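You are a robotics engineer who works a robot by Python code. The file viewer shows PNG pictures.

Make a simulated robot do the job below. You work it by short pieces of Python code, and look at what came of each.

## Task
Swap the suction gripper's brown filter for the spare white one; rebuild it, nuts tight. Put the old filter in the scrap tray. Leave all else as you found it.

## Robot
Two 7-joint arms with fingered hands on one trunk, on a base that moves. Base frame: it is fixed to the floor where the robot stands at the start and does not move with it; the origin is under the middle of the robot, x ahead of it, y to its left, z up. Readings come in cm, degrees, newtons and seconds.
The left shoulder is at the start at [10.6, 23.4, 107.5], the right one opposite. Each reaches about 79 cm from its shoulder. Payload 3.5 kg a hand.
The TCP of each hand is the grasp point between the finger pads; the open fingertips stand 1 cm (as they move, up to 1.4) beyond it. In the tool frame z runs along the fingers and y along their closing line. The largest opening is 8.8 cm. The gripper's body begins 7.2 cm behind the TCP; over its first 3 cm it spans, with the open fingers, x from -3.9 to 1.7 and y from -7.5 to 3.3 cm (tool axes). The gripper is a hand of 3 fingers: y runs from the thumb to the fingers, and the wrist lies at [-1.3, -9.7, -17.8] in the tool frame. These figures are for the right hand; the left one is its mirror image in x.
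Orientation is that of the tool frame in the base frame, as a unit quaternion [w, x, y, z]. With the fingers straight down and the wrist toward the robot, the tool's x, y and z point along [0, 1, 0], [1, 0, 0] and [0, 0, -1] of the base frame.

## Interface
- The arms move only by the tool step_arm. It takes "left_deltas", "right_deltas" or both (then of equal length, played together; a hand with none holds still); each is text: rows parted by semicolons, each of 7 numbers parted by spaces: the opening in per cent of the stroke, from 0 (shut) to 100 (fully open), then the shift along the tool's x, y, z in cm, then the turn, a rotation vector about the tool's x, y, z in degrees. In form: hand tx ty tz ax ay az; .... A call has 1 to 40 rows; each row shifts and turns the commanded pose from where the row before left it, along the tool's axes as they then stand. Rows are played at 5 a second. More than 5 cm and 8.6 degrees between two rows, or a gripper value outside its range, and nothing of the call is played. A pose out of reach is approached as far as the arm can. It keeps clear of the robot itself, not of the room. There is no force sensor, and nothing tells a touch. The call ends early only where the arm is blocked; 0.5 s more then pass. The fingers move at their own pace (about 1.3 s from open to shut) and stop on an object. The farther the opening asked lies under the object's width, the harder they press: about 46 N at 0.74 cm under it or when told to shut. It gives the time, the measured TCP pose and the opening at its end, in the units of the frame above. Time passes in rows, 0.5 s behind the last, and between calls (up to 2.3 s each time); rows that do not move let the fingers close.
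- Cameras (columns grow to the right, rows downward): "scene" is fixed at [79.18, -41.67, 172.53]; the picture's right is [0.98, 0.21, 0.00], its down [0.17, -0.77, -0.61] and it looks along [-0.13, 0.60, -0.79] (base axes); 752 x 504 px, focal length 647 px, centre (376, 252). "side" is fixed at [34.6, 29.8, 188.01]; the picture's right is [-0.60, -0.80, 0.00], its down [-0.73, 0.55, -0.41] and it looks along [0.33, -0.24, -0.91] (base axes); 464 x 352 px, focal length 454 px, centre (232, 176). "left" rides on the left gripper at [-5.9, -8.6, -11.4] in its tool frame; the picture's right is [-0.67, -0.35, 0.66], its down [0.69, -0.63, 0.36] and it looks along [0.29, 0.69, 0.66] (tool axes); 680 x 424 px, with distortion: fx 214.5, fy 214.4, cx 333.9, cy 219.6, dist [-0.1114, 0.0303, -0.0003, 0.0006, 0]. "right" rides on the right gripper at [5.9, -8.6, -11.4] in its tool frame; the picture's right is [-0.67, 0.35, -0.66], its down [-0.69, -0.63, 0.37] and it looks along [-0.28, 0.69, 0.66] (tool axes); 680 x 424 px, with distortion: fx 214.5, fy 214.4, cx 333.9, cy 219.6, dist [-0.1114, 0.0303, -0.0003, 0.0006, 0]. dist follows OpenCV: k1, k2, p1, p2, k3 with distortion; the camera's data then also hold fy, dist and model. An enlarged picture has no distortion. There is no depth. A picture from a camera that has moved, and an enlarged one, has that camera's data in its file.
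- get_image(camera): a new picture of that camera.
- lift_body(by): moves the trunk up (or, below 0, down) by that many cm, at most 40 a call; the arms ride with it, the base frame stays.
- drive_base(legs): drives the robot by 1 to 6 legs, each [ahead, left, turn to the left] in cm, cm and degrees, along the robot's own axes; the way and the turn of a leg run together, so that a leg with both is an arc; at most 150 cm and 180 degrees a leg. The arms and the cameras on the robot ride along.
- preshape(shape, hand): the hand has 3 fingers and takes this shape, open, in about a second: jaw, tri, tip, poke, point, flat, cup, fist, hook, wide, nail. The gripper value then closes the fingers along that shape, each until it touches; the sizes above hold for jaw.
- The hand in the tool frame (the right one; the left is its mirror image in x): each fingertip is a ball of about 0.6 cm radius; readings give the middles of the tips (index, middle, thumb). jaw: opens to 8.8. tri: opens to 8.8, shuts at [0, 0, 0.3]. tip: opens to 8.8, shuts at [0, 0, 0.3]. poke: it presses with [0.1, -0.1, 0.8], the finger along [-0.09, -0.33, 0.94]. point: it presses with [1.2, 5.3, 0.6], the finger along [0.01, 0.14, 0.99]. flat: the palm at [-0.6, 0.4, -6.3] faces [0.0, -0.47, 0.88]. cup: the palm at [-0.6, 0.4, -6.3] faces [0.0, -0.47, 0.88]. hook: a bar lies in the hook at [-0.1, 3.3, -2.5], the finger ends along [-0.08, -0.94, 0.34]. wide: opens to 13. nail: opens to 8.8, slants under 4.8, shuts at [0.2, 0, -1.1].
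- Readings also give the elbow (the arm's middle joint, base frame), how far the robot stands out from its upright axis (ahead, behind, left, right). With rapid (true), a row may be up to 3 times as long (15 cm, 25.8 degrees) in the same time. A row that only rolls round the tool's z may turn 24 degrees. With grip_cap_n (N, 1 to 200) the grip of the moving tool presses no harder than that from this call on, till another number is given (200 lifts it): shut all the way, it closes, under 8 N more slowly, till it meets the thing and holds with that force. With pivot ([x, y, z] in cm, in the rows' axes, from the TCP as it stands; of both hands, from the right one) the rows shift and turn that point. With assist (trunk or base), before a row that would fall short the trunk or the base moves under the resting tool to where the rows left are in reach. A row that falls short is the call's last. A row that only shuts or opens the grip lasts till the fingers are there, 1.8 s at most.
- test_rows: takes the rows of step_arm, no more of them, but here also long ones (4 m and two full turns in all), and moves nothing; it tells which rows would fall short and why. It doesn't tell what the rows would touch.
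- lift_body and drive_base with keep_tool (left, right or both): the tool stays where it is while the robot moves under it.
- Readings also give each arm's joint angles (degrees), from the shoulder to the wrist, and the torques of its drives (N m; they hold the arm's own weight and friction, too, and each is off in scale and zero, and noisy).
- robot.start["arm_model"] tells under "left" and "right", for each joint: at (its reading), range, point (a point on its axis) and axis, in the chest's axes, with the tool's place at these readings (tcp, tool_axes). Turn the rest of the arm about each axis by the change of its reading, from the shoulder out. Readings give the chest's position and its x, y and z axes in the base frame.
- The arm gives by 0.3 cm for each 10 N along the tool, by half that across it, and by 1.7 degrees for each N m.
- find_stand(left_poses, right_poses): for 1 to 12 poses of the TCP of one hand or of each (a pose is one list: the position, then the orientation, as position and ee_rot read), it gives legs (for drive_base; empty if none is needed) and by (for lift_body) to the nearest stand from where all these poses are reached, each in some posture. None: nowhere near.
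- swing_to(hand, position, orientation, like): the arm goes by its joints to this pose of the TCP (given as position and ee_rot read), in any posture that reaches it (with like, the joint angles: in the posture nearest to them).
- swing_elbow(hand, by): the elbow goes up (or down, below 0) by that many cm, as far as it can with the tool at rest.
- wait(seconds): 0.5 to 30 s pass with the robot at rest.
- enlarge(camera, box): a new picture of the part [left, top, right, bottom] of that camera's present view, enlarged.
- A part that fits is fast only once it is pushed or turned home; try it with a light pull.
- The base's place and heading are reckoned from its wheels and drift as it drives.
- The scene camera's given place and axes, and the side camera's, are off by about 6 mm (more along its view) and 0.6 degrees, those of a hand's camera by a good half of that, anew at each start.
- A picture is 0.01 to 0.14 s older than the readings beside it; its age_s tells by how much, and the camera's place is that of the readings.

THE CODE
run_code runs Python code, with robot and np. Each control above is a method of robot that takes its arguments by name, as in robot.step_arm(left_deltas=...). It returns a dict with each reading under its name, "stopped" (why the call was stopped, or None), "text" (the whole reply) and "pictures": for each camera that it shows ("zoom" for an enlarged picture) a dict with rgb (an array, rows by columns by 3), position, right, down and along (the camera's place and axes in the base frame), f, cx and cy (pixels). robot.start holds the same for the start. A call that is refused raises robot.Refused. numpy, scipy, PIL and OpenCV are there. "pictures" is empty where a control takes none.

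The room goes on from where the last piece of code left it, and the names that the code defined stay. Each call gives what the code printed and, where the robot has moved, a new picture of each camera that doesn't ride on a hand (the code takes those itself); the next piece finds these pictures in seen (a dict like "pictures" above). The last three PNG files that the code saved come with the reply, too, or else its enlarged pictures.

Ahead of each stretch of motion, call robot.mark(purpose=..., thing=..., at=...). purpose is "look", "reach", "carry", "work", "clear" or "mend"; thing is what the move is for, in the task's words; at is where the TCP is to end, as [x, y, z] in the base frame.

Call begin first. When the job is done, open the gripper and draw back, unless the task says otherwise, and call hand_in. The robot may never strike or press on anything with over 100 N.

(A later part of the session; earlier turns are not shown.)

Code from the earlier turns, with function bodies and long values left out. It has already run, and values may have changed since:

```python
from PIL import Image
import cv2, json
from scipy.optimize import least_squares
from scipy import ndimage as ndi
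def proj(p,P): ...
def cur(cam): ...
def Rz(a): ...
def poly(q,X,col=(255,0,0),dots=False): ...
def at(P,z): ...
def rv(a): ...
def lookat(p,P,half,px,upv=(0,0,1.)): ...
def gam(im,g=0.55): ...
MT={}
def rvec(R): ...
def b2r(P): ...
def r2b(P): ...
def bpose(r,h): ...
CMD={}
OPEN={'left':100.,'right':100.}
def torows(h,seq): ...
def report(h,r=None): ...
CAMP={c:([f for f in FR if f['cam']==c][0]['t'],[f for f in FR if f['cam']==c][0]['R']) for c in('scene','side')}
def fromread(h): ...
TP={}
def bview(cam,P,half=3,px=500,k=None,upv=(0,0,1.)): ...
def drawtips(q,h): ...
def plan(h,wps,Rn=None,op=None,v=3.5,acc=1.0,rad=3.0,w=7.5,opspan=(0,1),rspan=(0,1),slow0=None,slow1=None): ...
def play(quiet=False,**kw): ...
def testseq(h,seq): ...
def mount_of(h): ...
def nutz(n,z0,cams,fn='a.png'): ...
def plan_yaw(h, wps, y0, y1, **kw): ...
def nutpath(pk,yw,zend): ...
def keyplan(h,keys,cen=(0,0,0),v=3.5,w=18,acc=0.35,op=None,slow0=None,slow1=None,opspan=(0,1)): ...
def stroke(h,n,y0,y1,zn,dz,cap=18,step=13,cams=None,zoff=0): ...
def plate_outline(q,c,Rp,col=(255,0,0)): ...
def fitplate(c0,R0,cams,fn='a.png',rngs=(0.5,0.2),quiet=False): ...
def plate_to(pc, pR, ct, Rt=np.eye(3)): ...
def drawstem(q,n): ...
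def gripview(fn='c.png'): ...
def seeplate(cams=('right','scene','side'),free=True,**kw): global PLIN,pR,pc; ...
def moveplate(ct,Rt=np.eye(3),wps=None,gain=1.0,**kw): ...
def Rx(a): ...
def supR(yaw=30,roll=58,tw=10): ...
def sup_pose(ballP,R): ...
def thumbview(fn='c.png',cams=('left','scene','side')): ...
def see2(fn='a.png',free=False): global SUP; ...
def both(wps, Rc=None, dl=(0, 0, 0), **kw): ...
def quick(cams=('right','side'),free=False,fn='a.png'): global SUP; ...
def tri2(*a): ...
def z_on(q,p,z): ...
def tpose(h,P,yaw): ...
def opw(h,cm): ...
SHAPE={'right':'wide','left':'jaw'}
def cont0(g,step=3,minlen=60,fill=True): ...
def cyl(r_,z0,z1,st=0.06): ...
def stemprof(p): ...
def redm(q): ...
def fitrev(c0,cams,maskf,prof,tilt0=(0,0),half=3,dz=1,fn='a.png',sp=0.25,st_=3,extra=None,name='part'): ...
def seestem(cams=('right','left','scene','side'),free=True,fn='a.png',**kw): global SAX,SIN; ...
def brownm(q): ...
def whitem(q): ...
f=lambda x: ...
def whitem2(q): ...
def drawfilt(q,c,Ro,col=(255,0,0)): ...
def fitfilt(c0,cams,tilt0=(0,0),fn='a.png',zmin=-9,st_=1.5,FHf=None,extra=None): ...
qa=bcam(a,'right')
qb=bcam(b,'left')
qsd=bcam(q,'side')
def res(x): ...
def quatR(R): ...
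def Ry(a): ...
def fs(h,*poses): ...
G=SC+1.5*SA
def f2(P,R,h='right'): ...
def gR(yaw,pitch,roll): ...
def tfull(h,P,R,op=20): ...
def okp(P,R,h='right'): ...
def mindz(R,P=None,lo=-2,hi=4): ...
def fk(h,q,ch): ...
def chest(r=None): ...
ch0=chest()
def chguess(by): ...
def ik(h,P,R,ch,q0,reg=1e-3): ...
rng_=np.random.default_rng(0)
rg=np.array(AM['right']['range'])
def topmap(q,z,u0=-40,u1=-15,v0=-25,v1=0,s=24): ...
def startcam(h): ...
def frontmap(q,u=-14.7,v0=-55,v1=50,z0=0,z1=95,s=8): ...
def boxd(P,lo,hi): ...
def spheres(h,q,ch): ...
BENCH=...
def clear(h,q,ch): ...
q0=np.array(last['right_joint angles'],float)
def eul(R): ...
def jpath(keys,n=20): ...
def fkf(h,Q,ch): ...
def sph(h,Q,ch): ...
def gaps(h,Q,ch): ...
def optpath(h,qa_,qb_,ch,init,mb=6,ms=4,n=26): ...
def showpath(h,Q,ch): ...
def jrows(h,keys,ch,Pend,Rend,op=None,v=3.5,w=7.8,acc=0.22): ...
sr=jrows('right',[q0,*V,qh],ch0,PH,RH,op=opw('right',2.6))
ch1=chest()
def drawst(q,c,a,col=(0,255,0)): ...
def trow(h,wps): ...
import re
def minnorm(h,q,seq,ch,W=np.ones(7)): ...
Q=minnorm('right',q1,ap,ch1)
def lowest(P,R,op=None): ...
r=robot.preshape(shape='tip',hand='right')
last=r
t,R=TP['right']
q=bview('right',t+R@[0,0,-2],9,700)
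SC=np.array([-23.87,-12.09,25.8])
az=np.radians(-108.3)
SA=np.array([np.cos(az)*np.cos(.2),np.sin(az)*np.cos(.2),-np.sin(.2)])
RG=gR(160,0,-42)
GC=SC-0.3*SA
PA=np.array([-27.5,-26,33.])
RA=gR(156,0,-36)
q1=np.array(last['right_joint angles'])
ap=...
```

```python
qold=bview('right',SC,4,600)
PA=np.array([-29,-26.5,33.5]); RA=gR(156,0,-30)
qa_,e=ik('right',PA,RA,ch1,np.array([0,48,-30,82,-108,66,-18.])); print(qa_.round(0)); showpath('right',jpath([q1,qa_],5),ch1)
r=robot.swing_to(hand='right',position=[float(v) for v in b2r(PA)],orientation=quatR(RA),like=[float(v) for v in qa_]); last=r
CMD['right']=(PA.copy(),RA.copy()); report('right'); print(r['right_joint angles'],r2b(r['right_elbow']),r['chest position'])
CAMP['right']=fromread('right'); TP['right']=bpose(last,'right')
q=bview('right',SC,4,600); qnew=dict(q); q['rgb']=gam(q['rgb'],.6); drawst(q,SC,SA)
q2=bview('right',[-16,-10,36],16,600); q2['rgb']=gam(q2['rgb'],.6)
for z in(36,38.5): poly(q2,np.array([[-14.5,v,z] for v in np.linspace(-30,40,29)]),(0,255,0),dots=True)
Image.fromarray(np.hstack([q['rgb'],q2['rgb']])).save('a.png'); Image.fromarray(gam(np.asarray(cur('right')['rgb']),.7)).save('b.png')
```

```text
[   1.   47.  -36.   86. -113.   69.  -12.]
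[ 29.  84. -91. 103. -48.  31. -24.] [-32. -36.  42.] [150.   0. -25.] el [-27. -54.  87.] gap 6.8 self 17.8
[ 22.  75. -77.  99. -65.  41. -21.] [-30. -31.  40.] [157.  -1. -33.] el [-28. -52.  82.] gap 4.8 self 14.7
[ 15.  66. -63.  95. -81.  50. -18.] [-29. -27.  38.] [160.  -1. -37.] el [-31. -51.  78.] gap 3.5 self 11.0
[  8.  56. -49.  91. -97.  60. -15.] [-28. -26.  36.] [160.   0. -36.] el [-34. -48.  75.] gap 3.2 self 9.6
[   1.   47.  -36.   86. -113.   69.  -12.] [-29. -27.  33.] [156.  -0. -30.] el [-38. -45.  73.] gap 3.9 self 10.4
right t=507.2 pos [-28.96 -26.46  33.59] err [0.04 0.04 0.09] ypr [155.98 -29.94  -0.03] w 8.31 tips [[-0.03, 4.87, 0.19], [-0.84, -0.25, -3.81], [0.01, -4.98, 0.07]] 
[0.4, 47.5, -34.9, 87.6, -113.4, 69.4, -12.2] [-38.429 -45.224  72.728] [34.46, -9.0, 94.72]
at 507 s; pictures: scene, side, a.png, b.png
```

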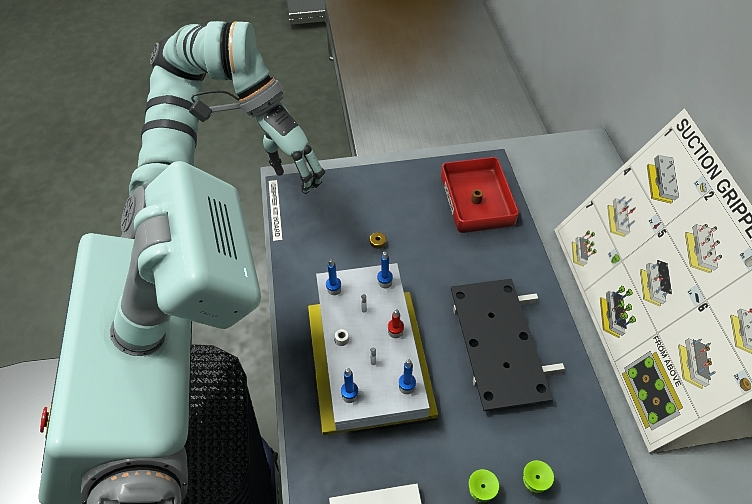

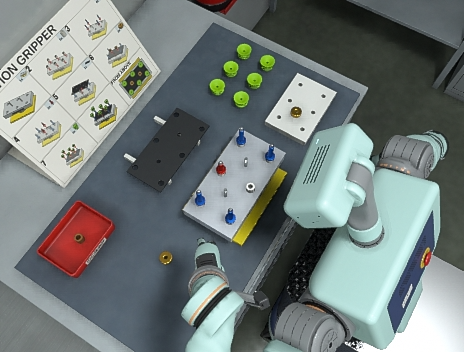

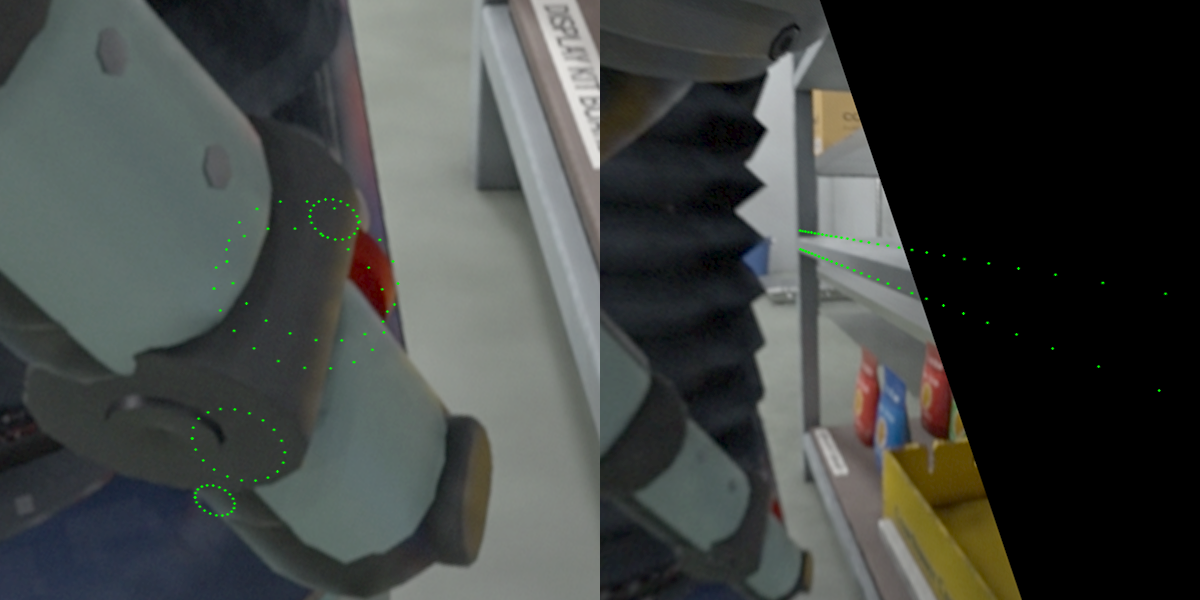

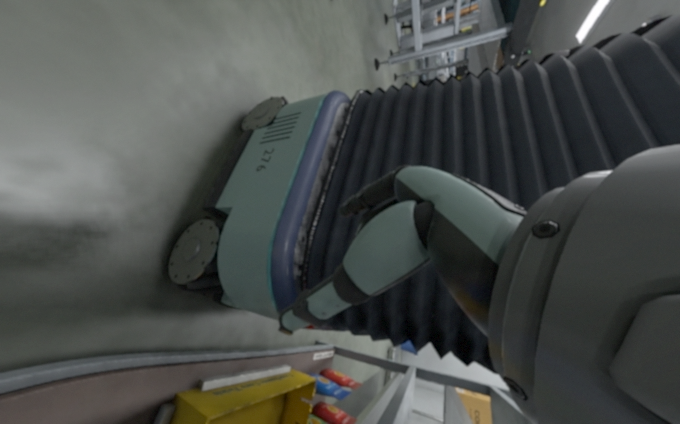

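```python
BENCH[2]=([-14.5,-45.7,35.8],[40,45.7,38])
P=np.array([-25.2,-17,29.8]); R=gR(157,0,-35)
s=plan('right',[P],R,op=39,v=2.0,acc=0.6,opspan=(0,0.5)); showpath('right',minnorm('right',last['right_joint angles'],s,ch1)[[-1]],ch1)
r=play(right=s); print(r['right_joint angles'],r2b(r['right_elbow']))
CAMP['right']=fromread('right'); TP['right']=bpose(last,'right')
q=bview('right',SC+SA,4,800); qnew=dict(q); q['rgb']=gam(q['rgb'],.6); drawst(q,SC,SA); drawtips(q,'right')
Image.fromarray(np.hstack([q['rgb']])).save('a.png')
def lowest2(P,R):
    seq=[(OPEN['right'],np.array(X,float),R) for X in(at(P,29)+[-.3,-1.5,0],at(P,27.3),at(P,24))]
    s=robot.test_rows(right_deltas=torows('right',seq))['text']; m=re.search(r'row (\d): (.*?); short by ([\d.]+) cm',s)
    return (m.group(1),m.group(2)[-14:],round([29,27.3,24][int(m.group(1))-1]+float(m.group(3)),1)) if m else 'free'
for yaw in(162,157,152):
    for roll in(-10,-25,-40,-50,-60):
        R=gR(yaw,0,roll); W=at(GC,26.3)+R@[-1.3,-9.7,-17.8]; print(yaw,roll,lowest2(GC,R),'wrist gap %.1f'%(boxd(W,*BENCH[2])-4.9))
```

```text
[  11.   34.  -40.   75. -116.   68.  -12.] [-25. -17.  30.] [157.  -0. -35.] el [-35. -39.  67.] gap 3.7 self 1.2
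right t=509.3 pos [-25.29 -16.9   29.92] err [-0.09  0.1   0.12] ypr [156.85 -34.66  -0.21] w 3.16 tips [[-0.05, 1.91, 0.33], [-0.69, -0.29, -3.98], [-0.01, -2.08, 0.28]] 
[10.7, 34.7, -41.0, 77.2, -116.0, 67.2, -10.7] [-34.906 -39.722  67.33 ]
162 -10 ('1', "e robot's body", 32.5) wrist gap 1.2
162 -25 ('1', "e robot's body", 32.3) wrist gap 0.5
162 -40 ('1', "e robot's body", 32.1) wrist gap -0.6
162 -50 ('3', "e robot's body", 25.9) wrist gap -0.8
162 -60 ('3', 'm is stretched', 26.0) wrist gap -0.3
157 -10 ('1', "e robot's body", 32.5) wrist gap 1.2
157 -25 ('1', "e robot's body", 32.4) wrist gap 0.8
157 -40 ('1', "e robot's body", 32.3) wrist gap 0.3
157 -50 ('1', "e robot's body", 32.0) wrist gap 0.5
157 -60 ('3', "e robot's body", 26.0) wrist gap 1.2
152 -10 ('1', "e robot's body", 32.6) wrist gap 1.4
152 -25 ('1', "e robot's body", 32.6) wrist gap 1.3
152 -40 ('1', "e robot's body", 32.5) wrist gap 1.4
152 -50 ('1', "e robot's body", 32.3) wrist gap 1.9
152 -60 ('1', "e robot's body", 31.9) wrist gap 2.7
at 509 s; pictures: scene, side, a.png
```

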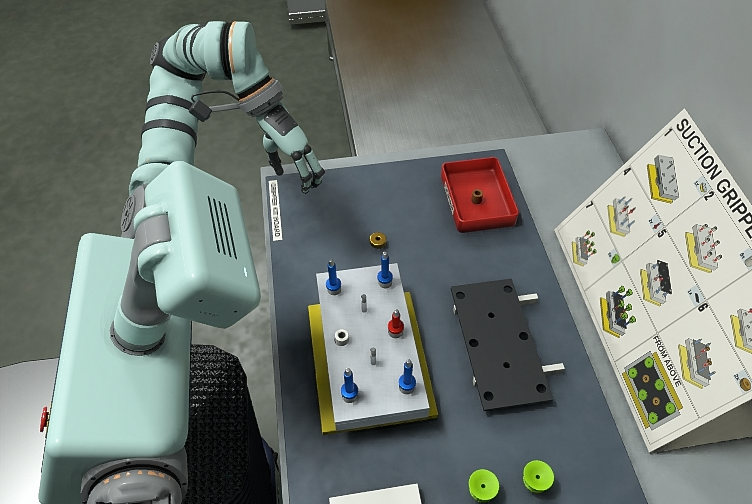

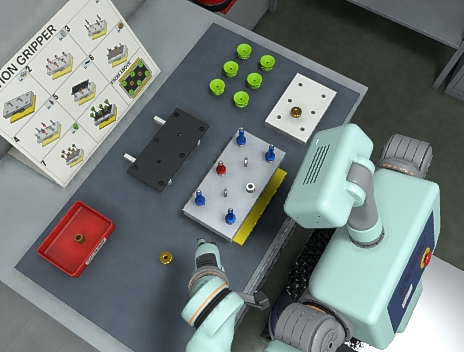

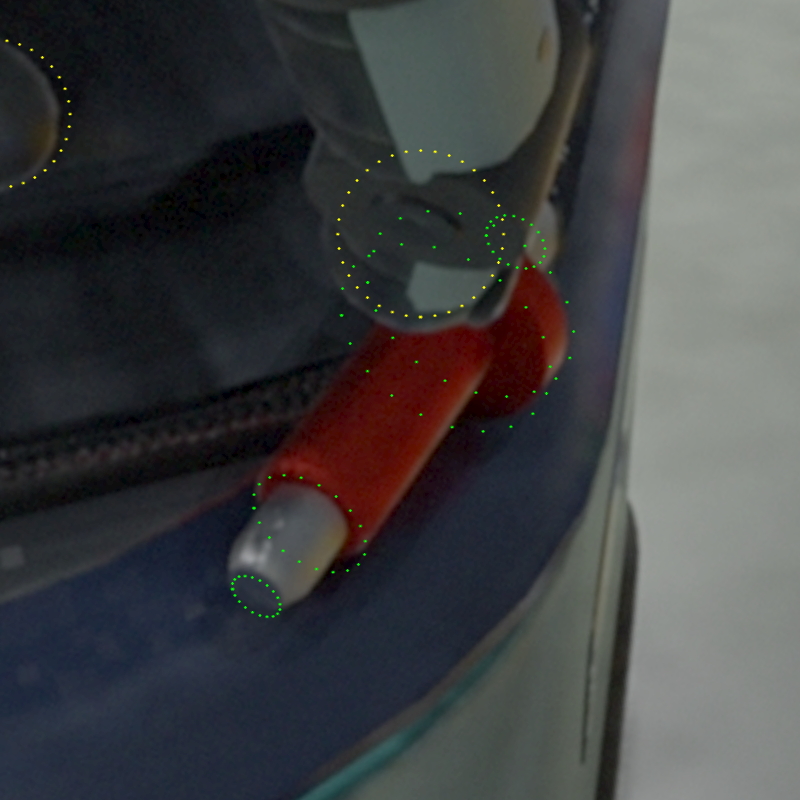

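```python
TT_=np.linspace(0,2*np.pi,48,endpoint=False)
def rings(c,a,L):
    e1=np.cross(a,[0.1,0.2,1.]); e1/=np.linalg.norm(e1); e2=np.cross(a,e1); U=np.outer(np.cos(TT_),e1)+np.outer(np.sin(TT_),e2)
    return np.vstack([c+s_*a+r_*U for r_,s_ in L])
SPARTS=[[(1.15,0),(1.19,-0.05),(1.19,-0.53),(1.15,-0.58)],[(0.59,0),(0.59,2.8),(0.5,2.9)]]
def sdist(q,ct,c,a,parts=SPARTS):
    out=np.full(len(ct),1e9); sc=q['f']/np.dot(c-q['position'],q['along'])
    for L in parts:
        p=proj(q,rings(c,a,L)); H=p[cv2.convexHull(p.astype(np.float32),returnPoints=False)[:,0]]; A=H; Bq=np.roll(H,-1,0); d=Bq-A; n=np.stack([d[:,1],-d[:,0]],1)/np.maximum(1e-9,np.linalg.norm(d,axis=1))[:,None]
        n*=np.sign(((A-H.mean(0))*n).sum(1))[:,None]; out=np.minimum(out,((ct[:,None]-A[None])*n[None]).sum(2).max(1)/sc)
    return out
def redm2(q):
    im=ndi.gaussian_filter(np.asarray(q['rgb']).astype(np.float32),(1.0,1.0,0)); d=(im[...,0]-im[...,1])/(im[...,0]+im[...,1]+12)
    return d-0.3
def axv(az,el): az,el=np.radians([az,el]); return np.array([np.cos(el)*np.cos(az),np.cos(el)*np.sin(az),np.sin(el)])
def fitlying(views,c0,az0,el0,fn='a.png',sel=2.0):
    data=[(q,cont0(redm2(q),4),sg,sp) for q,sg,sp in views]; n=len(data)
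    def res(x,fs):
        a=axv(x[3],x[4]); e=np.concatenate([sdist(q,ct,x[:3]+x[5+3*i:8+3*i],a)/sg for i,(q,ct,sg,sp) in enumerate(data) if len(ct)])
        return np.concatenate([0.35*np.sign(e)*fs*np.sqrt(np.log1p((e/fs)**2)),(x[:3]-c0)/0.5,[(x[3]-az0)/5,(x[4]-el0)/sel]]+[x[5+3*i:8+3*i]/d[3] for i,d in enumerate(data)])
    x=np.concatenate([c0,[az0,el0],np.zeros(3*n)])
    for fs_ in(4,1.5,0.8): s=least_squares(res,x,args=(fs_,),diff_step=1e-4,x_scale=np.array([.1]*3+[2,2]+[.1]*3*n)); x=s.x
    a=axv(x[3],x[4]); ims=[]
    for i,(q,ct,sg,sp) in enumerate(data):
        q=dict(q); q['rgb']=gam(q['rgb'],.6); c=x[:3]+x[5+3*i:8+3*i]; drawst(q,c,a)
        if len(ct):
            for p,e in zip(ct,np.abs(sdist(q,ct,c,a))): cv2.circle(q['rgb'],(int(p[0]),int(p[1])),1,(255,255,255) if e<2*sg else (255,0,255),-1)
        ims.append(cv2.resize(q['rgb'],(400,400),interpolation=cv2.INTER_AREA))
    Image.fromarray(np.hstack(ims)).save(fn); print('stem',x[:3].round(2),'az %.1f el %.1f'%(x[3],x[4]),'offsets',x[5:].reshape(-1,3).round(2).tolist()); return x[:3]+x[-3:],x[3],x[4]
LV=[(lookat(qq,SC+SA,4,500),0.04,0.4) for qq in(qa,qb,qsd)]+[(qold,0.02,0.15),(qnew,0.02,0.1)]
c,az_,el_=fitlying(LV,SC,-108.3,-11.6); print(c)
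```

```text
stem [-24.01 -12.13  25.89] az -106.6 el -11.5 offsets [[0.11, -0.02, -0.11], [-0.04, -0.19, -0.2], [0.07, -0.07, -0.1], [0.0, 0.0, 0.0], [0.09, 0.03, 0.0]]
[-23.918 -12.097  25.886]
at 509 s; pictures: a.png
```

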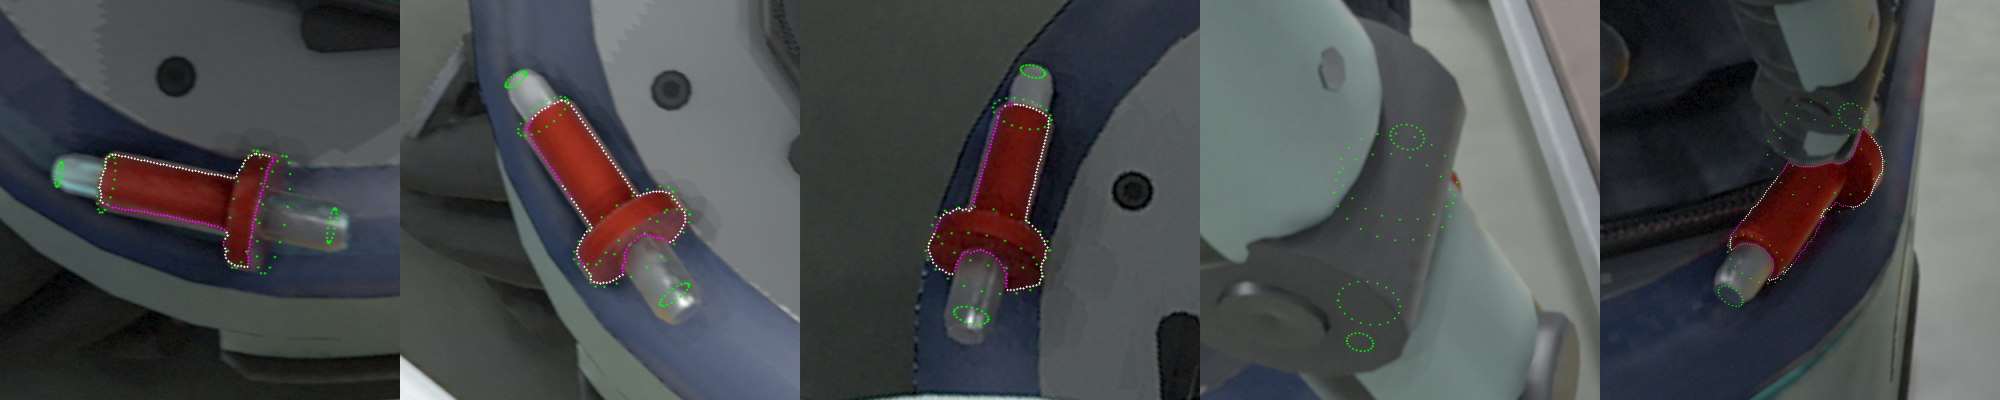

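```python
SC=c+[0.05,0,0]; SA=axv(az_,-11.5); GB=SC+0.85*SA; print(SC,GB)
def lowest3(P,R):
    T=P-R@[0,0,0.3]; seq=[(OPEN['right'],np.array(X,float),R) for X in(at(T,27.8)+[-.7,-2.5,0],at(T,26.8),at(T,24.5))]
    s=robot.test_rows(right_deltas=torows('right',seq))['text']; m=re.search(r'row (\d): (.*?); short by ([\d.]+) cm',s)
    return (m.group(1),m.group(2)[-9:],round([27.8,26.8,24.5][int(m.group(1))-1]+float(m.group(3))+(R@[0,0,.3])[2],2)) if m else 'free'
for yaw in(163,160,157,154):
    for roll in(-40,-50,-56,-62,-70):
        R=gR(yaw,0,roll); W=at(GB,25.9)+R@[-1.3,-9.7,-17.8]; print(yaw,roll,lowest3(GB,R),'wrist gap %.1f'%(boxd(W,*BENCH[2])-4.9),'reach %.1f'%np.linalg.norm(W-fk('right',q1,ch1)[2][1]))
```

```text
[-23.868 -12.097  25.886] [-24.106 -12.895  25.717]
163 -40 ('3', "ot's body", np.float64(25.77)) wrist gap -0.8 reach 54.7
163 -50 ('3', "ot's body", np.float64(25.71)) wrist gap -0.8 reach 56.6
163 -56 ('3', "ot's body", np.float64(25.83)) wrist gap -0.5 reach 58.0
163 -62 ('3', 'stretched', np.float64(26.16)) wrist gap -0.1 reach 59.5
163 -70 ('2', 'stretched', np.float64(29.4)) wrist gap 0.8 reach 61.7
160 -40 ('3', "ot's body", np.float64(25.77)) wrist gap -0.2 reach 54.5
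160 -50 ('3', "ot's body", np.float64(25.71)) wrist gap -0.0 reach 56.4
160 -56 ('3', "ot's body", np.float64(25.83)) wrist gap 0.4 reach 57.8
160 -62 ('3', 'stretched', np.float64(25.96)) wrist gap 0.8 reach 59.3
160 -70 ('2', 'stretched', np.float64(29.4)) wrist gap 1.7 reach 61.5
157 -40 ('3', "ot's body", np.float64(25.77)) wrist gap 0.4 reach 54.4
157 -50 ('3', "ot's body", np.float64(25.71)) wrist gap 0.8 reach 56.3
157 -56 ('3', "ot's body", np.float64(25.83)) wrist gap 1.3 reach 57.7
157 -62 ('3', 'stretched', np.float64(25.76)) wrist gap 1.7 reach 59.2
157 -70 ('2', 'stretched', np.float64(29.3)) wrist gap 2.6 reach 61.4
154 -40 ('3', "ot's body", np.float64(25.77)) wrist gap 1.1 reach 54.2
154 -50 ('3', "ot's body", np.float64(25.71)) wrist gap 1.6 reach 56.2
154 -56 ('3', "ot's body", np.float64(25.83)) wrist gap 2.1 reach 57.5
154 -62 ('3', "ot's body", np.float64(25.86)) wrist gap 2.6 reach 59.1
154 -70 ('2', 'stretched', np.float64(29.2)) wrist gap 3.5 reach 61.3
at 509 s; pictures: scene, side
```

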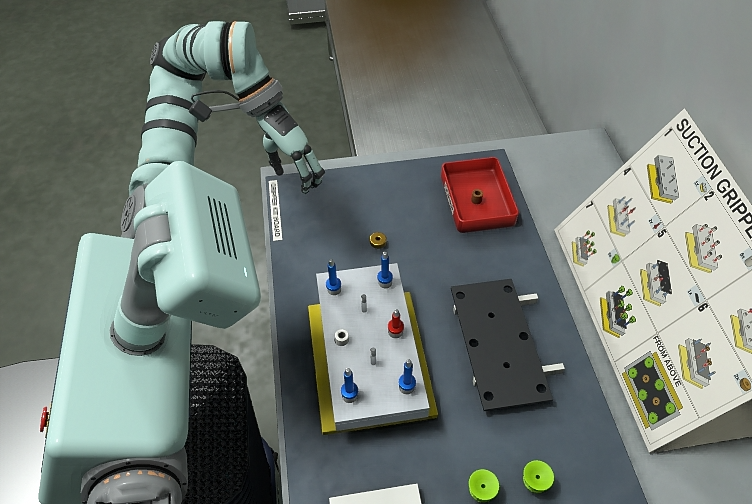

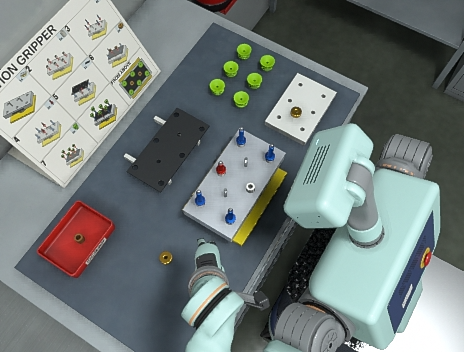

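```python
RG=gR(156,0,-50); TIP=np.array([0,-0.06,0.3])
CMD['right']=((CMD['right'][0]+TP['right'][0])/2,CMD['right'][1])
P=GB+[0,0,1.25]-RG@TIP
s=plan('right',[P],RG,op=30,v=1.2,acc=0.5,w=5); print(testseq('right',s)); showpath('right',minnorm('right',last['right_joint angles'],s,ch1)[[-1]],ch1)
r=play(right=s); print(r['right_joint angles'],r2b(r['right_elbow']))
CAMP['right']=fromread('right'); TP['right']=bpose(last,'right')
q=bview('right',SC+SA,3.4,800); qn2=dict(q); q['rgb']=gam(q['rgb'],.55); drawst(q,SC,SA); drawtips(q,'right')
Image.fromarray(np.hstack([q['rgb']])).save('a.png')
```

```text
every row is in reach
[  16.   24.  -38.   53. -100.   71.  -44.] [-24. -13.  27.] [156.   0. -50.] el [-33. -34.  65.] gap 1.1 self -1.4
right t=511.2 pos [-24.29 -13.19  27.14] err [-0.04 -0.11 -0.02] ypr [156.05 -49.97   0.19] w 2.63 tips [[0.09, 1.87, 0.42], [-0.88, -0.31, -3.95], [0.03, -1.9, 0.16]] 
[15.4, 24.6, -38.5, 55.0, -100.4, 70.1, -42.8] [-33.284 -34.838  65.013]
at 511 s; pictures: scene, side, a.png
```

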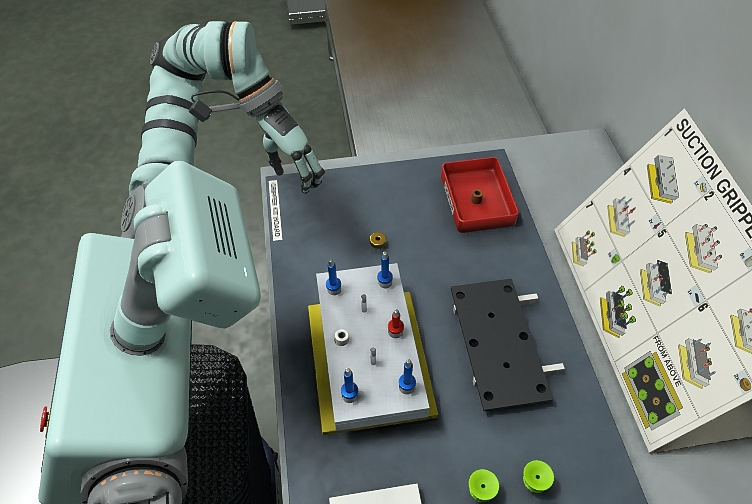

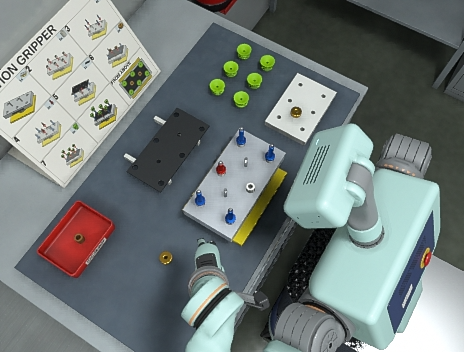

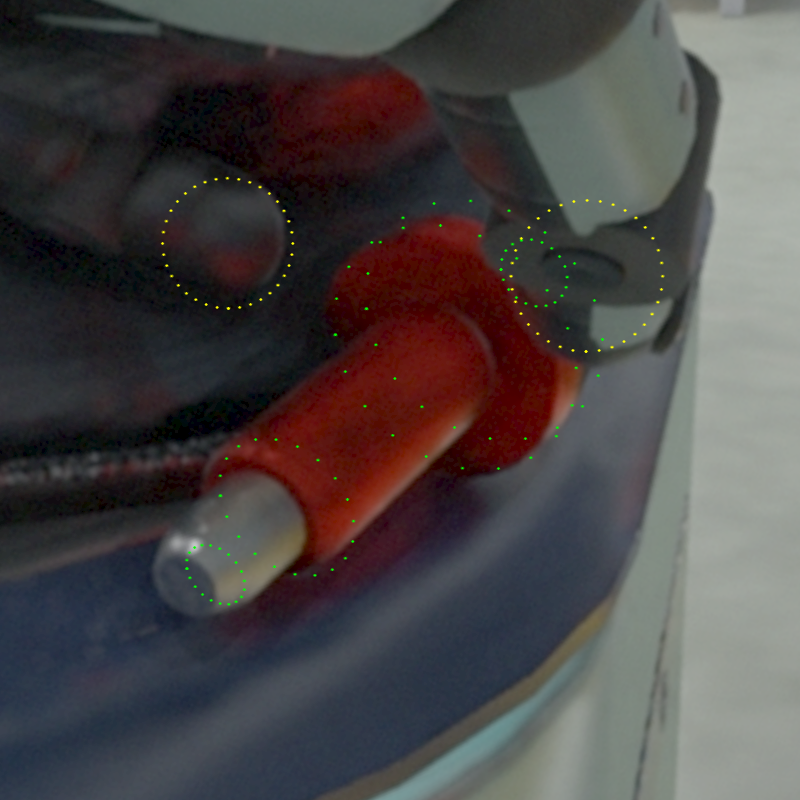

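```python
SPARTS=[[(1.17,0),(1.2,-0.04),(1.2,-0.47),(1.17,-0.5)],[(0.6,0),(0.6,2.8),(0.5,2.9)],[(0.42,2.9),(0.42,3.55),(0.26,3.9)],[(0.48,-0.5),(0.48,-1.8),(0.3,-2.05)]]
def outline(q,c,a,step=9):
    out=[]
    for k,L in enumerate(SPARTS):
        p=proj(q,rings(c,a,L)); H=p[cv2.convexHull(p.astype(np.float32),returnPoints=False)[:,0]]; Hc=np.vstack([H,H[:1]]); S=np.concatenate([[0],np.cumsum(np.linalg.norm(np.diff(Hc,axis=0),axis=1))]); ss=np.arange(0,S[-1],step)
        f=lambda s_:np.stack([np.interp(s_%S[-1],S,Hc[:,j]) for j in(0,1)],1); P=f(ss); d=f(ss+2)-f(ss-2); n=np.stack([d[:,1],-d[:,0]],1); n/=np.linalg.norm(n,axis=1)[:,None]
        ok=sdist(q,P,c,a,[M for j,M in enumerate(SPARTS) if j!=k])>0.03; out.append((P[ok],n[ok]))
    return np.vstack([o[0] for o in out]),np.vstack([o[1] for o in out])
def fitstem(qs,c0,a0,fn='a.png',sp=0.25,sa=3,extra=None,rngs=(0.3,0.12,0.06)):
    G_=[ndi.gaussian_filter(np.log(np.asarray(q['rgb']).astype(np.float32)+14),(2,2,0)) for q in qs]
    e1=np.cross(a0,[0.1,0.2,1.]) if abs(a0[2])<.8 else np.cross(a0,[0,1.,0]); e1/=np.linalg.norm(e1); e2=np.cross(a0,e1)
    ax=lambda x:rv(np.radians(x[3])*e1+np.radians(x[4])*e2)@a0; x=np.zeros(5); sp=np.ones(3)*sp
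    for rg_ in rngs:
        M=[]
        for q,g in zip(qs,G_):
            sc=q['f']/np.dot(c0-q['position'],q['along']); rng=rg_*sc; P,N=outline(q,c0+x[:3],ax(x)); m=[]; ss=np.arange(-rng-1,rng+1.1,0.5)
            for p,n in zip(P,N):
                pp=p[None]+ss[:,None]*n-0.5; v=np.stack([ndi.map_coordinates(g[...,j],[pp[:,1],pp[:,0]],order=1,mode='nearest') for j in range(3)],1)
                gr=np.linalg.norm(np.gradient(v,axis=0),axis=1)*2; i=np.argmax((gr*np.exp(-0.5*(ss/rng)**2))[2:-2])+2
                if gr[i]>0.025 and gr[i]>=gr[i-1] and gr[i]>=gr[i+1]: m.append(p+ss[i]*n)
            M.append(np.array(m).reshape(-1,2))
        def res(x,fs):
            e=np.concatenate([sdist(q,m,c0+x[:3],ax(x),SPARTS)/0.015 for q,m in zip(qs,M) if len(m)]); return np.concatenate([0.5*np.sign(e)*fs*np.sqrt(np.log1p((e/fs)**2)),x[:3]/sp,x[3:]/sa])
        for fs_ in(4,1): s=least_squares(res,x+1e-3,args=(fs_,),diff_step=None,x_scale=np.array([.1]*3+[2,2])); x=s.x
    c=c0+x[:3]; a=ax(x); ims=[]; cnt=[]
    for q,m in zip(qs,M):
        q=dict(q); q['rgb']=gam(q['rgb'],.55)
        for p in outline(q,c,a)[0]: cv2.circle(q['rgb'],(int(p[0]),int(p[1])),1,(0,255,255),-1)
        if len(m):
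            e=np.abs(sdist(q,m,c,a,SPARTS)); cnt.append(int((e<0.03).sum()))
            for p,ee in zip(m,e): cv2.circle(q['rgb'],(int(p[0]),int(p[1])),2,(0,255,0) if ee<0.03 else (255,0,255),-1)
        if extra: extra(q)
        ims.append(q['rgb'])
    Image.fromarray(np.hstack(ims)).save(fn)
    print('  stem',c.round(3),'axis',a.round(3),'az %.1f el %.1f'%(np.degrees(np.arctan2(a[1],a[0])),np.degrees(np.arcsin(a[2]))),'sd',np.sqrt(np.diag(np.linalg.inv(s.jac.T@s.jac))).round(2),cnt); return c,a
c1,a1=fitstem([qn2],SC+[-0.1,0,0],axv(-108,-11.5),sa=1.5,sp=0.15)
c2,a2=fitstem([qnew],SC,axv(-108,-11.5),sa=1.5,sp=0.15,fn='b.png')
c3,a3=fitstem([l[0] for l in LV[:1]],SC,axv(-108,-11.5),sa=1.5,sp=0.3,fn='c.png')
```

```text
stem [-23.987 -12.204  25.826] axis [-0.31  -0.929 -0.203] az -108.4 el -11.7 sd [0.02 0.06 0.02 0.33 0.3 ] [59]
  stem [-23.881 -12.098  25.873] axis [-0.31  -0.928 -0.205] az -108.5 el -11.8 sd [0.01 0.09 0.05 0.65 0.41] [43]
  stem [-23.876 -12.199  26.011] axis [-0.304 -0.931 -0.203] az -108.1 el -11.7 sd [0.03 0.01 0.24 0.67 0.19] [56]
at 511 s; pictures: a.png, b.png, c.png
```

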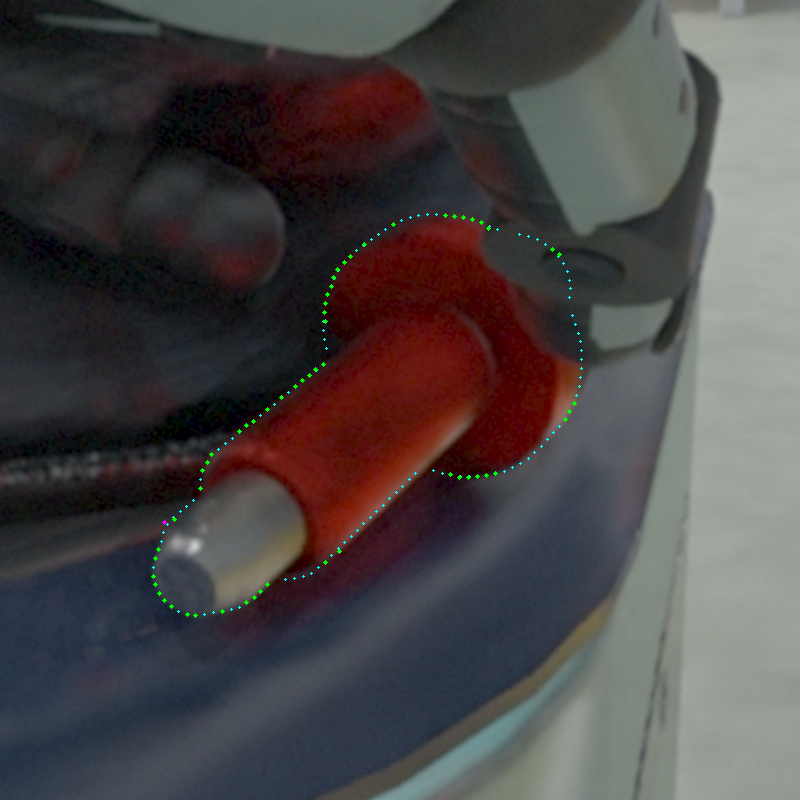

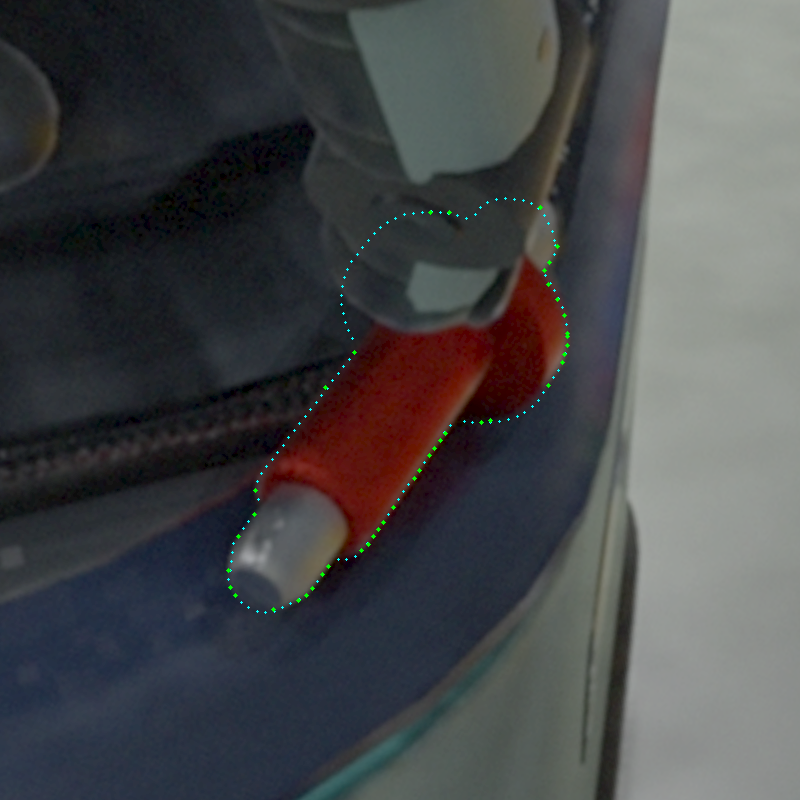

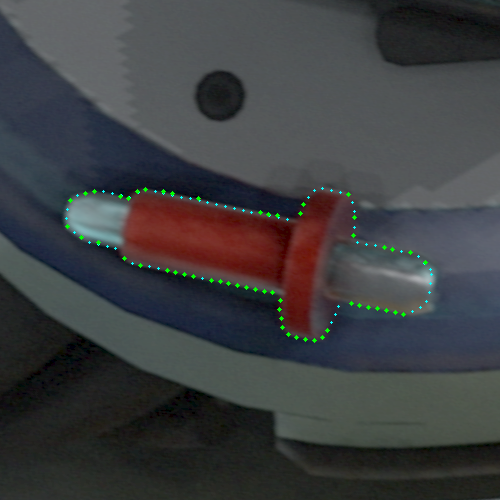

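```python
t,R=TP['right']; TIP=np.array([0.02,-0.05,0.3]); d=c1+0.8*a1-(t+R@TIP); print(d)
s=plan('right',[CMD['right'][0]+d],v=0.5,acc=0.4); print(testseq('right',s))
r=play(right=s)
def seestemR(c0,a0,fn='a.png',**kw):
    CAMP['right']=fromread('right'); TP['right']=bpose(last,'right'); t,R=TP['right']
    c,a=fitstem([bview('right',c0+a0,3.4,700)],c0,a0,fn=fn,extra=lambda q:drawtips(q,'right'),**kw)
    ci,ai=(c-t)@R,a@R; o=TIP-ci; s_=o@ai; o=o-s_*ai; up_=np.cross(ai,[0,1.,0]); up_/=np.linalg.norm(up_); up_*=-np.sign(up_[2])
    print('  in hand',ci.round(2),ai.round(3),'pinch at s=%.2f, tips above axis by %.3f, y off %.2f'%(s_,o@up_,o[1])); return c,a,ci,ai
c,a,SIN,SAI=seestemR(c1,a1,sa=1,sp=0.15)
```

```text
[-0.078  0.065 -1.27 ]
every row is in reach
right t=512.5 pos [-24.25 -13.13  26.05] err [ 0.08 -0.11  0.16] ypr [156.   -49.93   0.09] w 2.6 tips [[0.05, 2.05, 0.41], [-0.88, -0.31, -3.95], [0.03, -1.9, 0.16]] 
  stem [-23.899 -12.242  25.86 ] axis [-0.298 -0.934 -0.198] az -107.7 el -11.4 sd [0.02 0.07 0.02 0.31 0.39] [45]
  in hand [-0.47  0.04  0.85] [ 0.779 -0.107 -0.618] pinch at s=0.73, tips above axis by 0.130, y off -0.01
at 512 s; pictures: scene, side, a.png
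```

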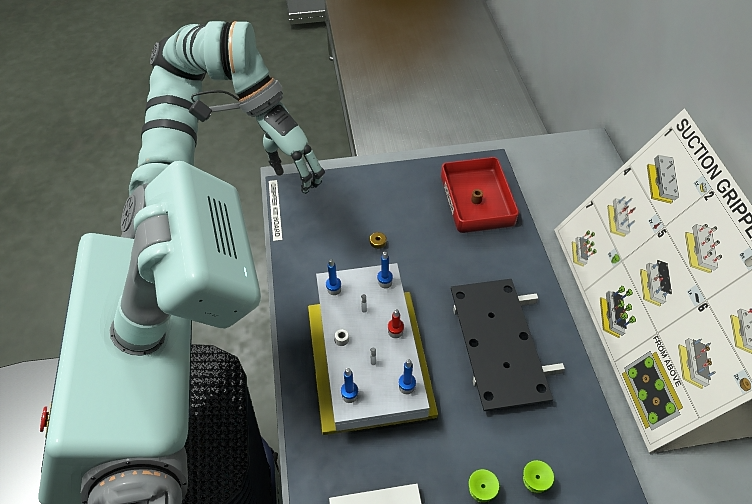

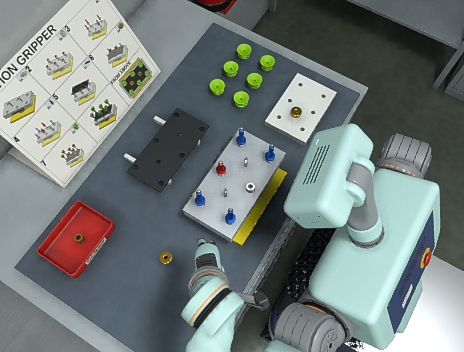

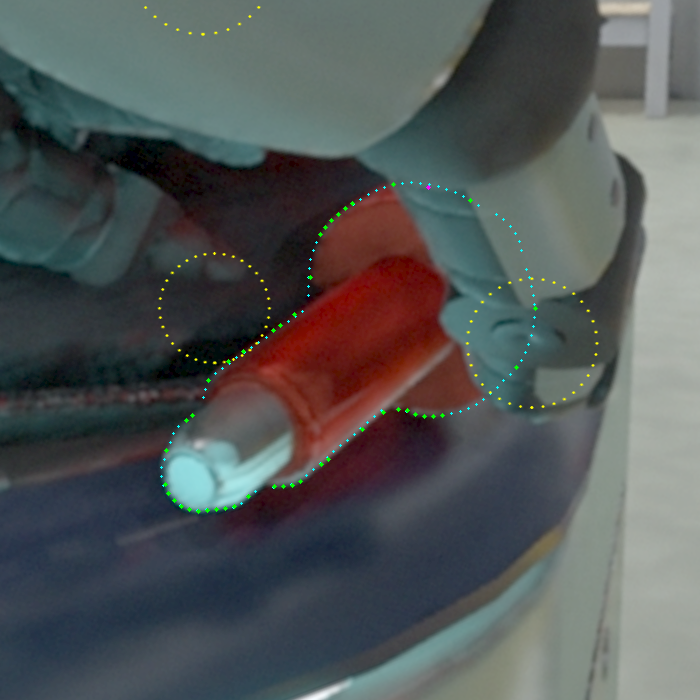

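```python
P=CMD['right'][0]+[0,0,-0.1]
r=play(right=[(OPEN['right'],P,CMD['right'][1]),(0,P,CMD['right'][1])],grip_cap_n=5)
c,a,SIN,SAI=seestemR(c,a,sa=4,sp=0.15)
```

```text
right t=514.1 pos [-24.23 -13.13  26.06] err [ 0.11 -0.11  0.27] ypr [156.05 -49.97   0.19] w 0.51 tips [[0.08, 0.73, 0.44], [-0.78, -0.25, -4.3], [0.02, -1.26, 0.18]] 
  stem [-23.708 -12.204  25.857] axis [-0.311 -0.928 -0.206] az -108.5 el -11.9 sd [0.02 0.1  0.03 0.41 0.67] [33]
  in hand [-0.52 -0.1   0.94] [ 0.785 -0.091 -0.613] pinch at s=0.81, tips above axis by 0.170, y off 0.12
at 514 s; pictures: scene, side, a.png
```

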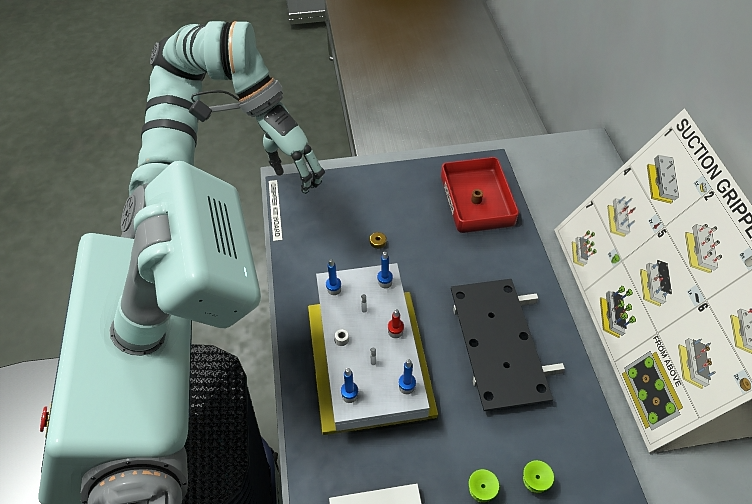

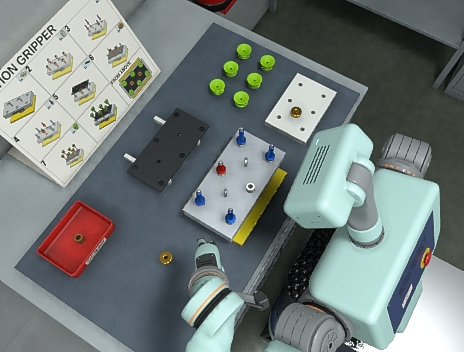

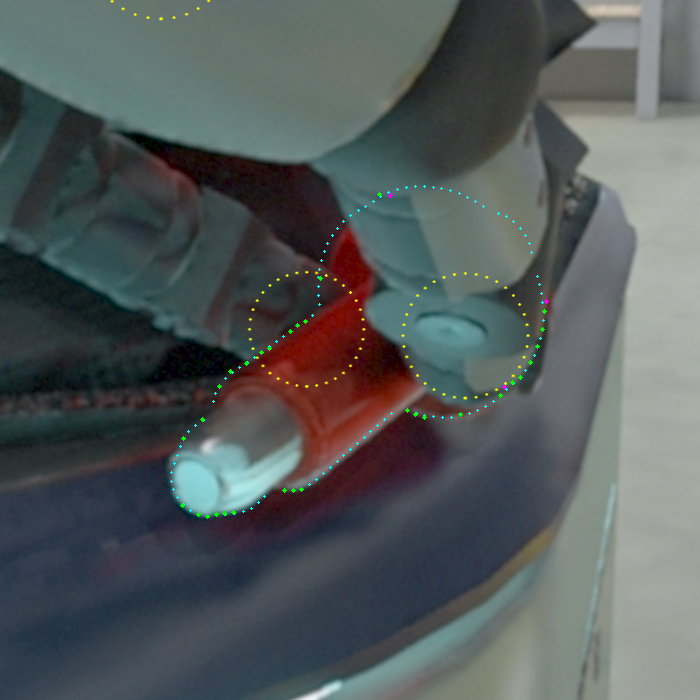

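```python
HS=[([0,1,.3],.6),([0,2,-.9],.8),([.1,3.4,-3],1.0),([.2,3.4,-5],1.1),([.3,3.2,-6.8],1.3),([-.8,-.3,-4],.7),([-1.3,2.8,-3],1.0),([-1.4,3,-5],1.0),([-1.5,3,-6.8],1.2),([0,-1.1,.3],.6),([0,-2,-.9],.85),([0,-3,-3.2],1.1),([0,-2.8,-6],1.6),([-.4,0,-8.5],2.5),([-.6,-2.5,-10],2.6),([-1.2,-5.2,-12.1],3.5),([-1.3,-7.5,-15],4),([-1.3,-9.7,-17.8],5),(MT['right'][0],2.2)]
OB=[((-4,-9),98.65,.6),((4,-9),98.65,.6),((-4,9),98.65,.6),((4,9),98.65,.6),((4,0),96.85,.6),((0,-4.5),94.9,.4),((0,4.5),94.9,.4)]+[((u,v),92.9,1.2) for u,v in[(-4,-9),(4,-9),(4,0),(-4,9)]]
def handgap(T,R):
    best=(9,'')
    for X,r_ in HS:
        P=T+R@np.array(X,float)
        for (u,v),z,ro in OB: best=min(best,(np.hypot(max(0,np.hypot(P[0]-u,P[1]-v)-ro),max(0,P[2]-z))-r_,str((u,v))+str(np.round(X,0))))
        best=min(best,(boxd(P,[-6.5,-12.5,83],[6.5,12.5,90.92])-r_,'block'))
    return best
def uprightR(az,ai):
    z=ai/np.linalg.norm(ai); y=np.array([0,1.,0])-z[1]*z; y/=np.linalg.norm(y); M=np.array([y,np.cross(z,y),z]); return Rz(az)@M
for az in(0,-15,-30,-40,-50,-60):
    R=uprightR(az,SAI); T=np.array([-4,0,93.2])-R@SIN; g=handgap(T,R); print(az,'gap %.1f'%g[0],g[1],'wrist',(T+R@[-1.3,-9.7,-17.8]).round(1),f2(T,R))
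    sols=[]
    for i in range(14):
        q,e=ik('right',T,R,ch0,rng_.uniform(rg[:,0],rg[:,1])*0.8)
        if e<0.1 and not any(np.abs(q-s).max()<30 for s in sols):
            gb,gs,_,_,p=gaps('right',q[None],ch0)
            if gs.min()>1: sols.append(q); print('    ',q.round(0),'el',p[0,3].round(0),'self %.1f'%gs.min())
```

```text
0 gap -1.3 (-4, -9)[-0.  0. -8.] wrist [-12.6 -15.2 105. ] ([], 10.0)
     [ 61.  55. -75. 128.  31. -51. 143.] el [-17. -43. 109.] self 13.0
     [ 14.   0. -16. 126.  54. -95.  78.] el [-34. -23.  88.] self 2.2
     [ 107.   46. -127.  128.   -2.  -50. -151.] el [-11. -34. 127.] self 9.2
-15 gap -0.9 (-4, -9)[-0.  0. -8.] wrist [-16.2 -12.5 105. ] ([[0.0, -7.5, 0.0]], 0.0)
     [ 52.  46. -67. 133.  31. -79. 158.] el [-18. -41. 104.] self 11.9
     [ 27.  29. -42. 132.  34. -85. 127.] el [-27. -36.  93.] self 9.0
     [  82.   50.  -99.  133.   25.  -75. -172.] el [-12. -39. 116.] self 11.4
     [ 74.  50. -90. 133. 164.  75. -42.] el [-13. -40. 113.] self 11.9
-30 gap -0.3 (-4, -9)[-2.  3. -7.] wrist [-19.   -8.9 105. ] ([[0.0, -7.5, 0.0]], 0.0)
     [  24.   19.  -46.  133.  139.  102. -102.] el [-29. -32.  90.] self 6.3
     [  36.   30.  -56.  133.   28. -104.  159.] el [-23. -35.  95.] self 8.8
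-40 gap 0.5 (-4, -9)[ 0.  3. -7.] wrist [-20.4  -6.2 105. ] ([], 10.0)
     [ 46.  29. -66. 132. 130. 123. -80.] el [-19. -34.  97.] self 8.0
     [ 101.   29. -113.  132.  164.  112.  -14.] el [ -8. -26. 122.] self 6.8
     [  19.    9.  -46.  131.   11. -108.  142.] el [-32. -27.  88.] self 2.0
-50 gap 1.2 (-4, -9)[ 0.  3. -7.] wrist [-21.2  -3.2 105. ] ([], 10.0)
     [  38.   18.  -61.  128.   32. -137. -172.] el [-22. -29.  93.] self 5.9
     [ 68.  28. -84. 129. 128. 145. -65.] el [-12. -30. 106.] self 7.2
     [  92.   27. -103.  129.   72. -132. -113.] el [ -8. -26. 117.] self 7.0
-60 gap 2.2 (-4, -9)[ 0.  3. -5.] wrist [-21.5  -0.2 105. ] ([], 10.0)
     [  38.   12.  -62.  124.   40. -156. -155.] el [-23. -26.  92.] self 4.2
     [ 80.  23. -92. 124. 127. 164. -62.] el [-10. -26. 110.] self 6.8
     [ 120.   10. -120.  124. -164.  110.   15.] el [-11. -14. 128.] self 1.5
at 514 s; pictures: scene, side
```

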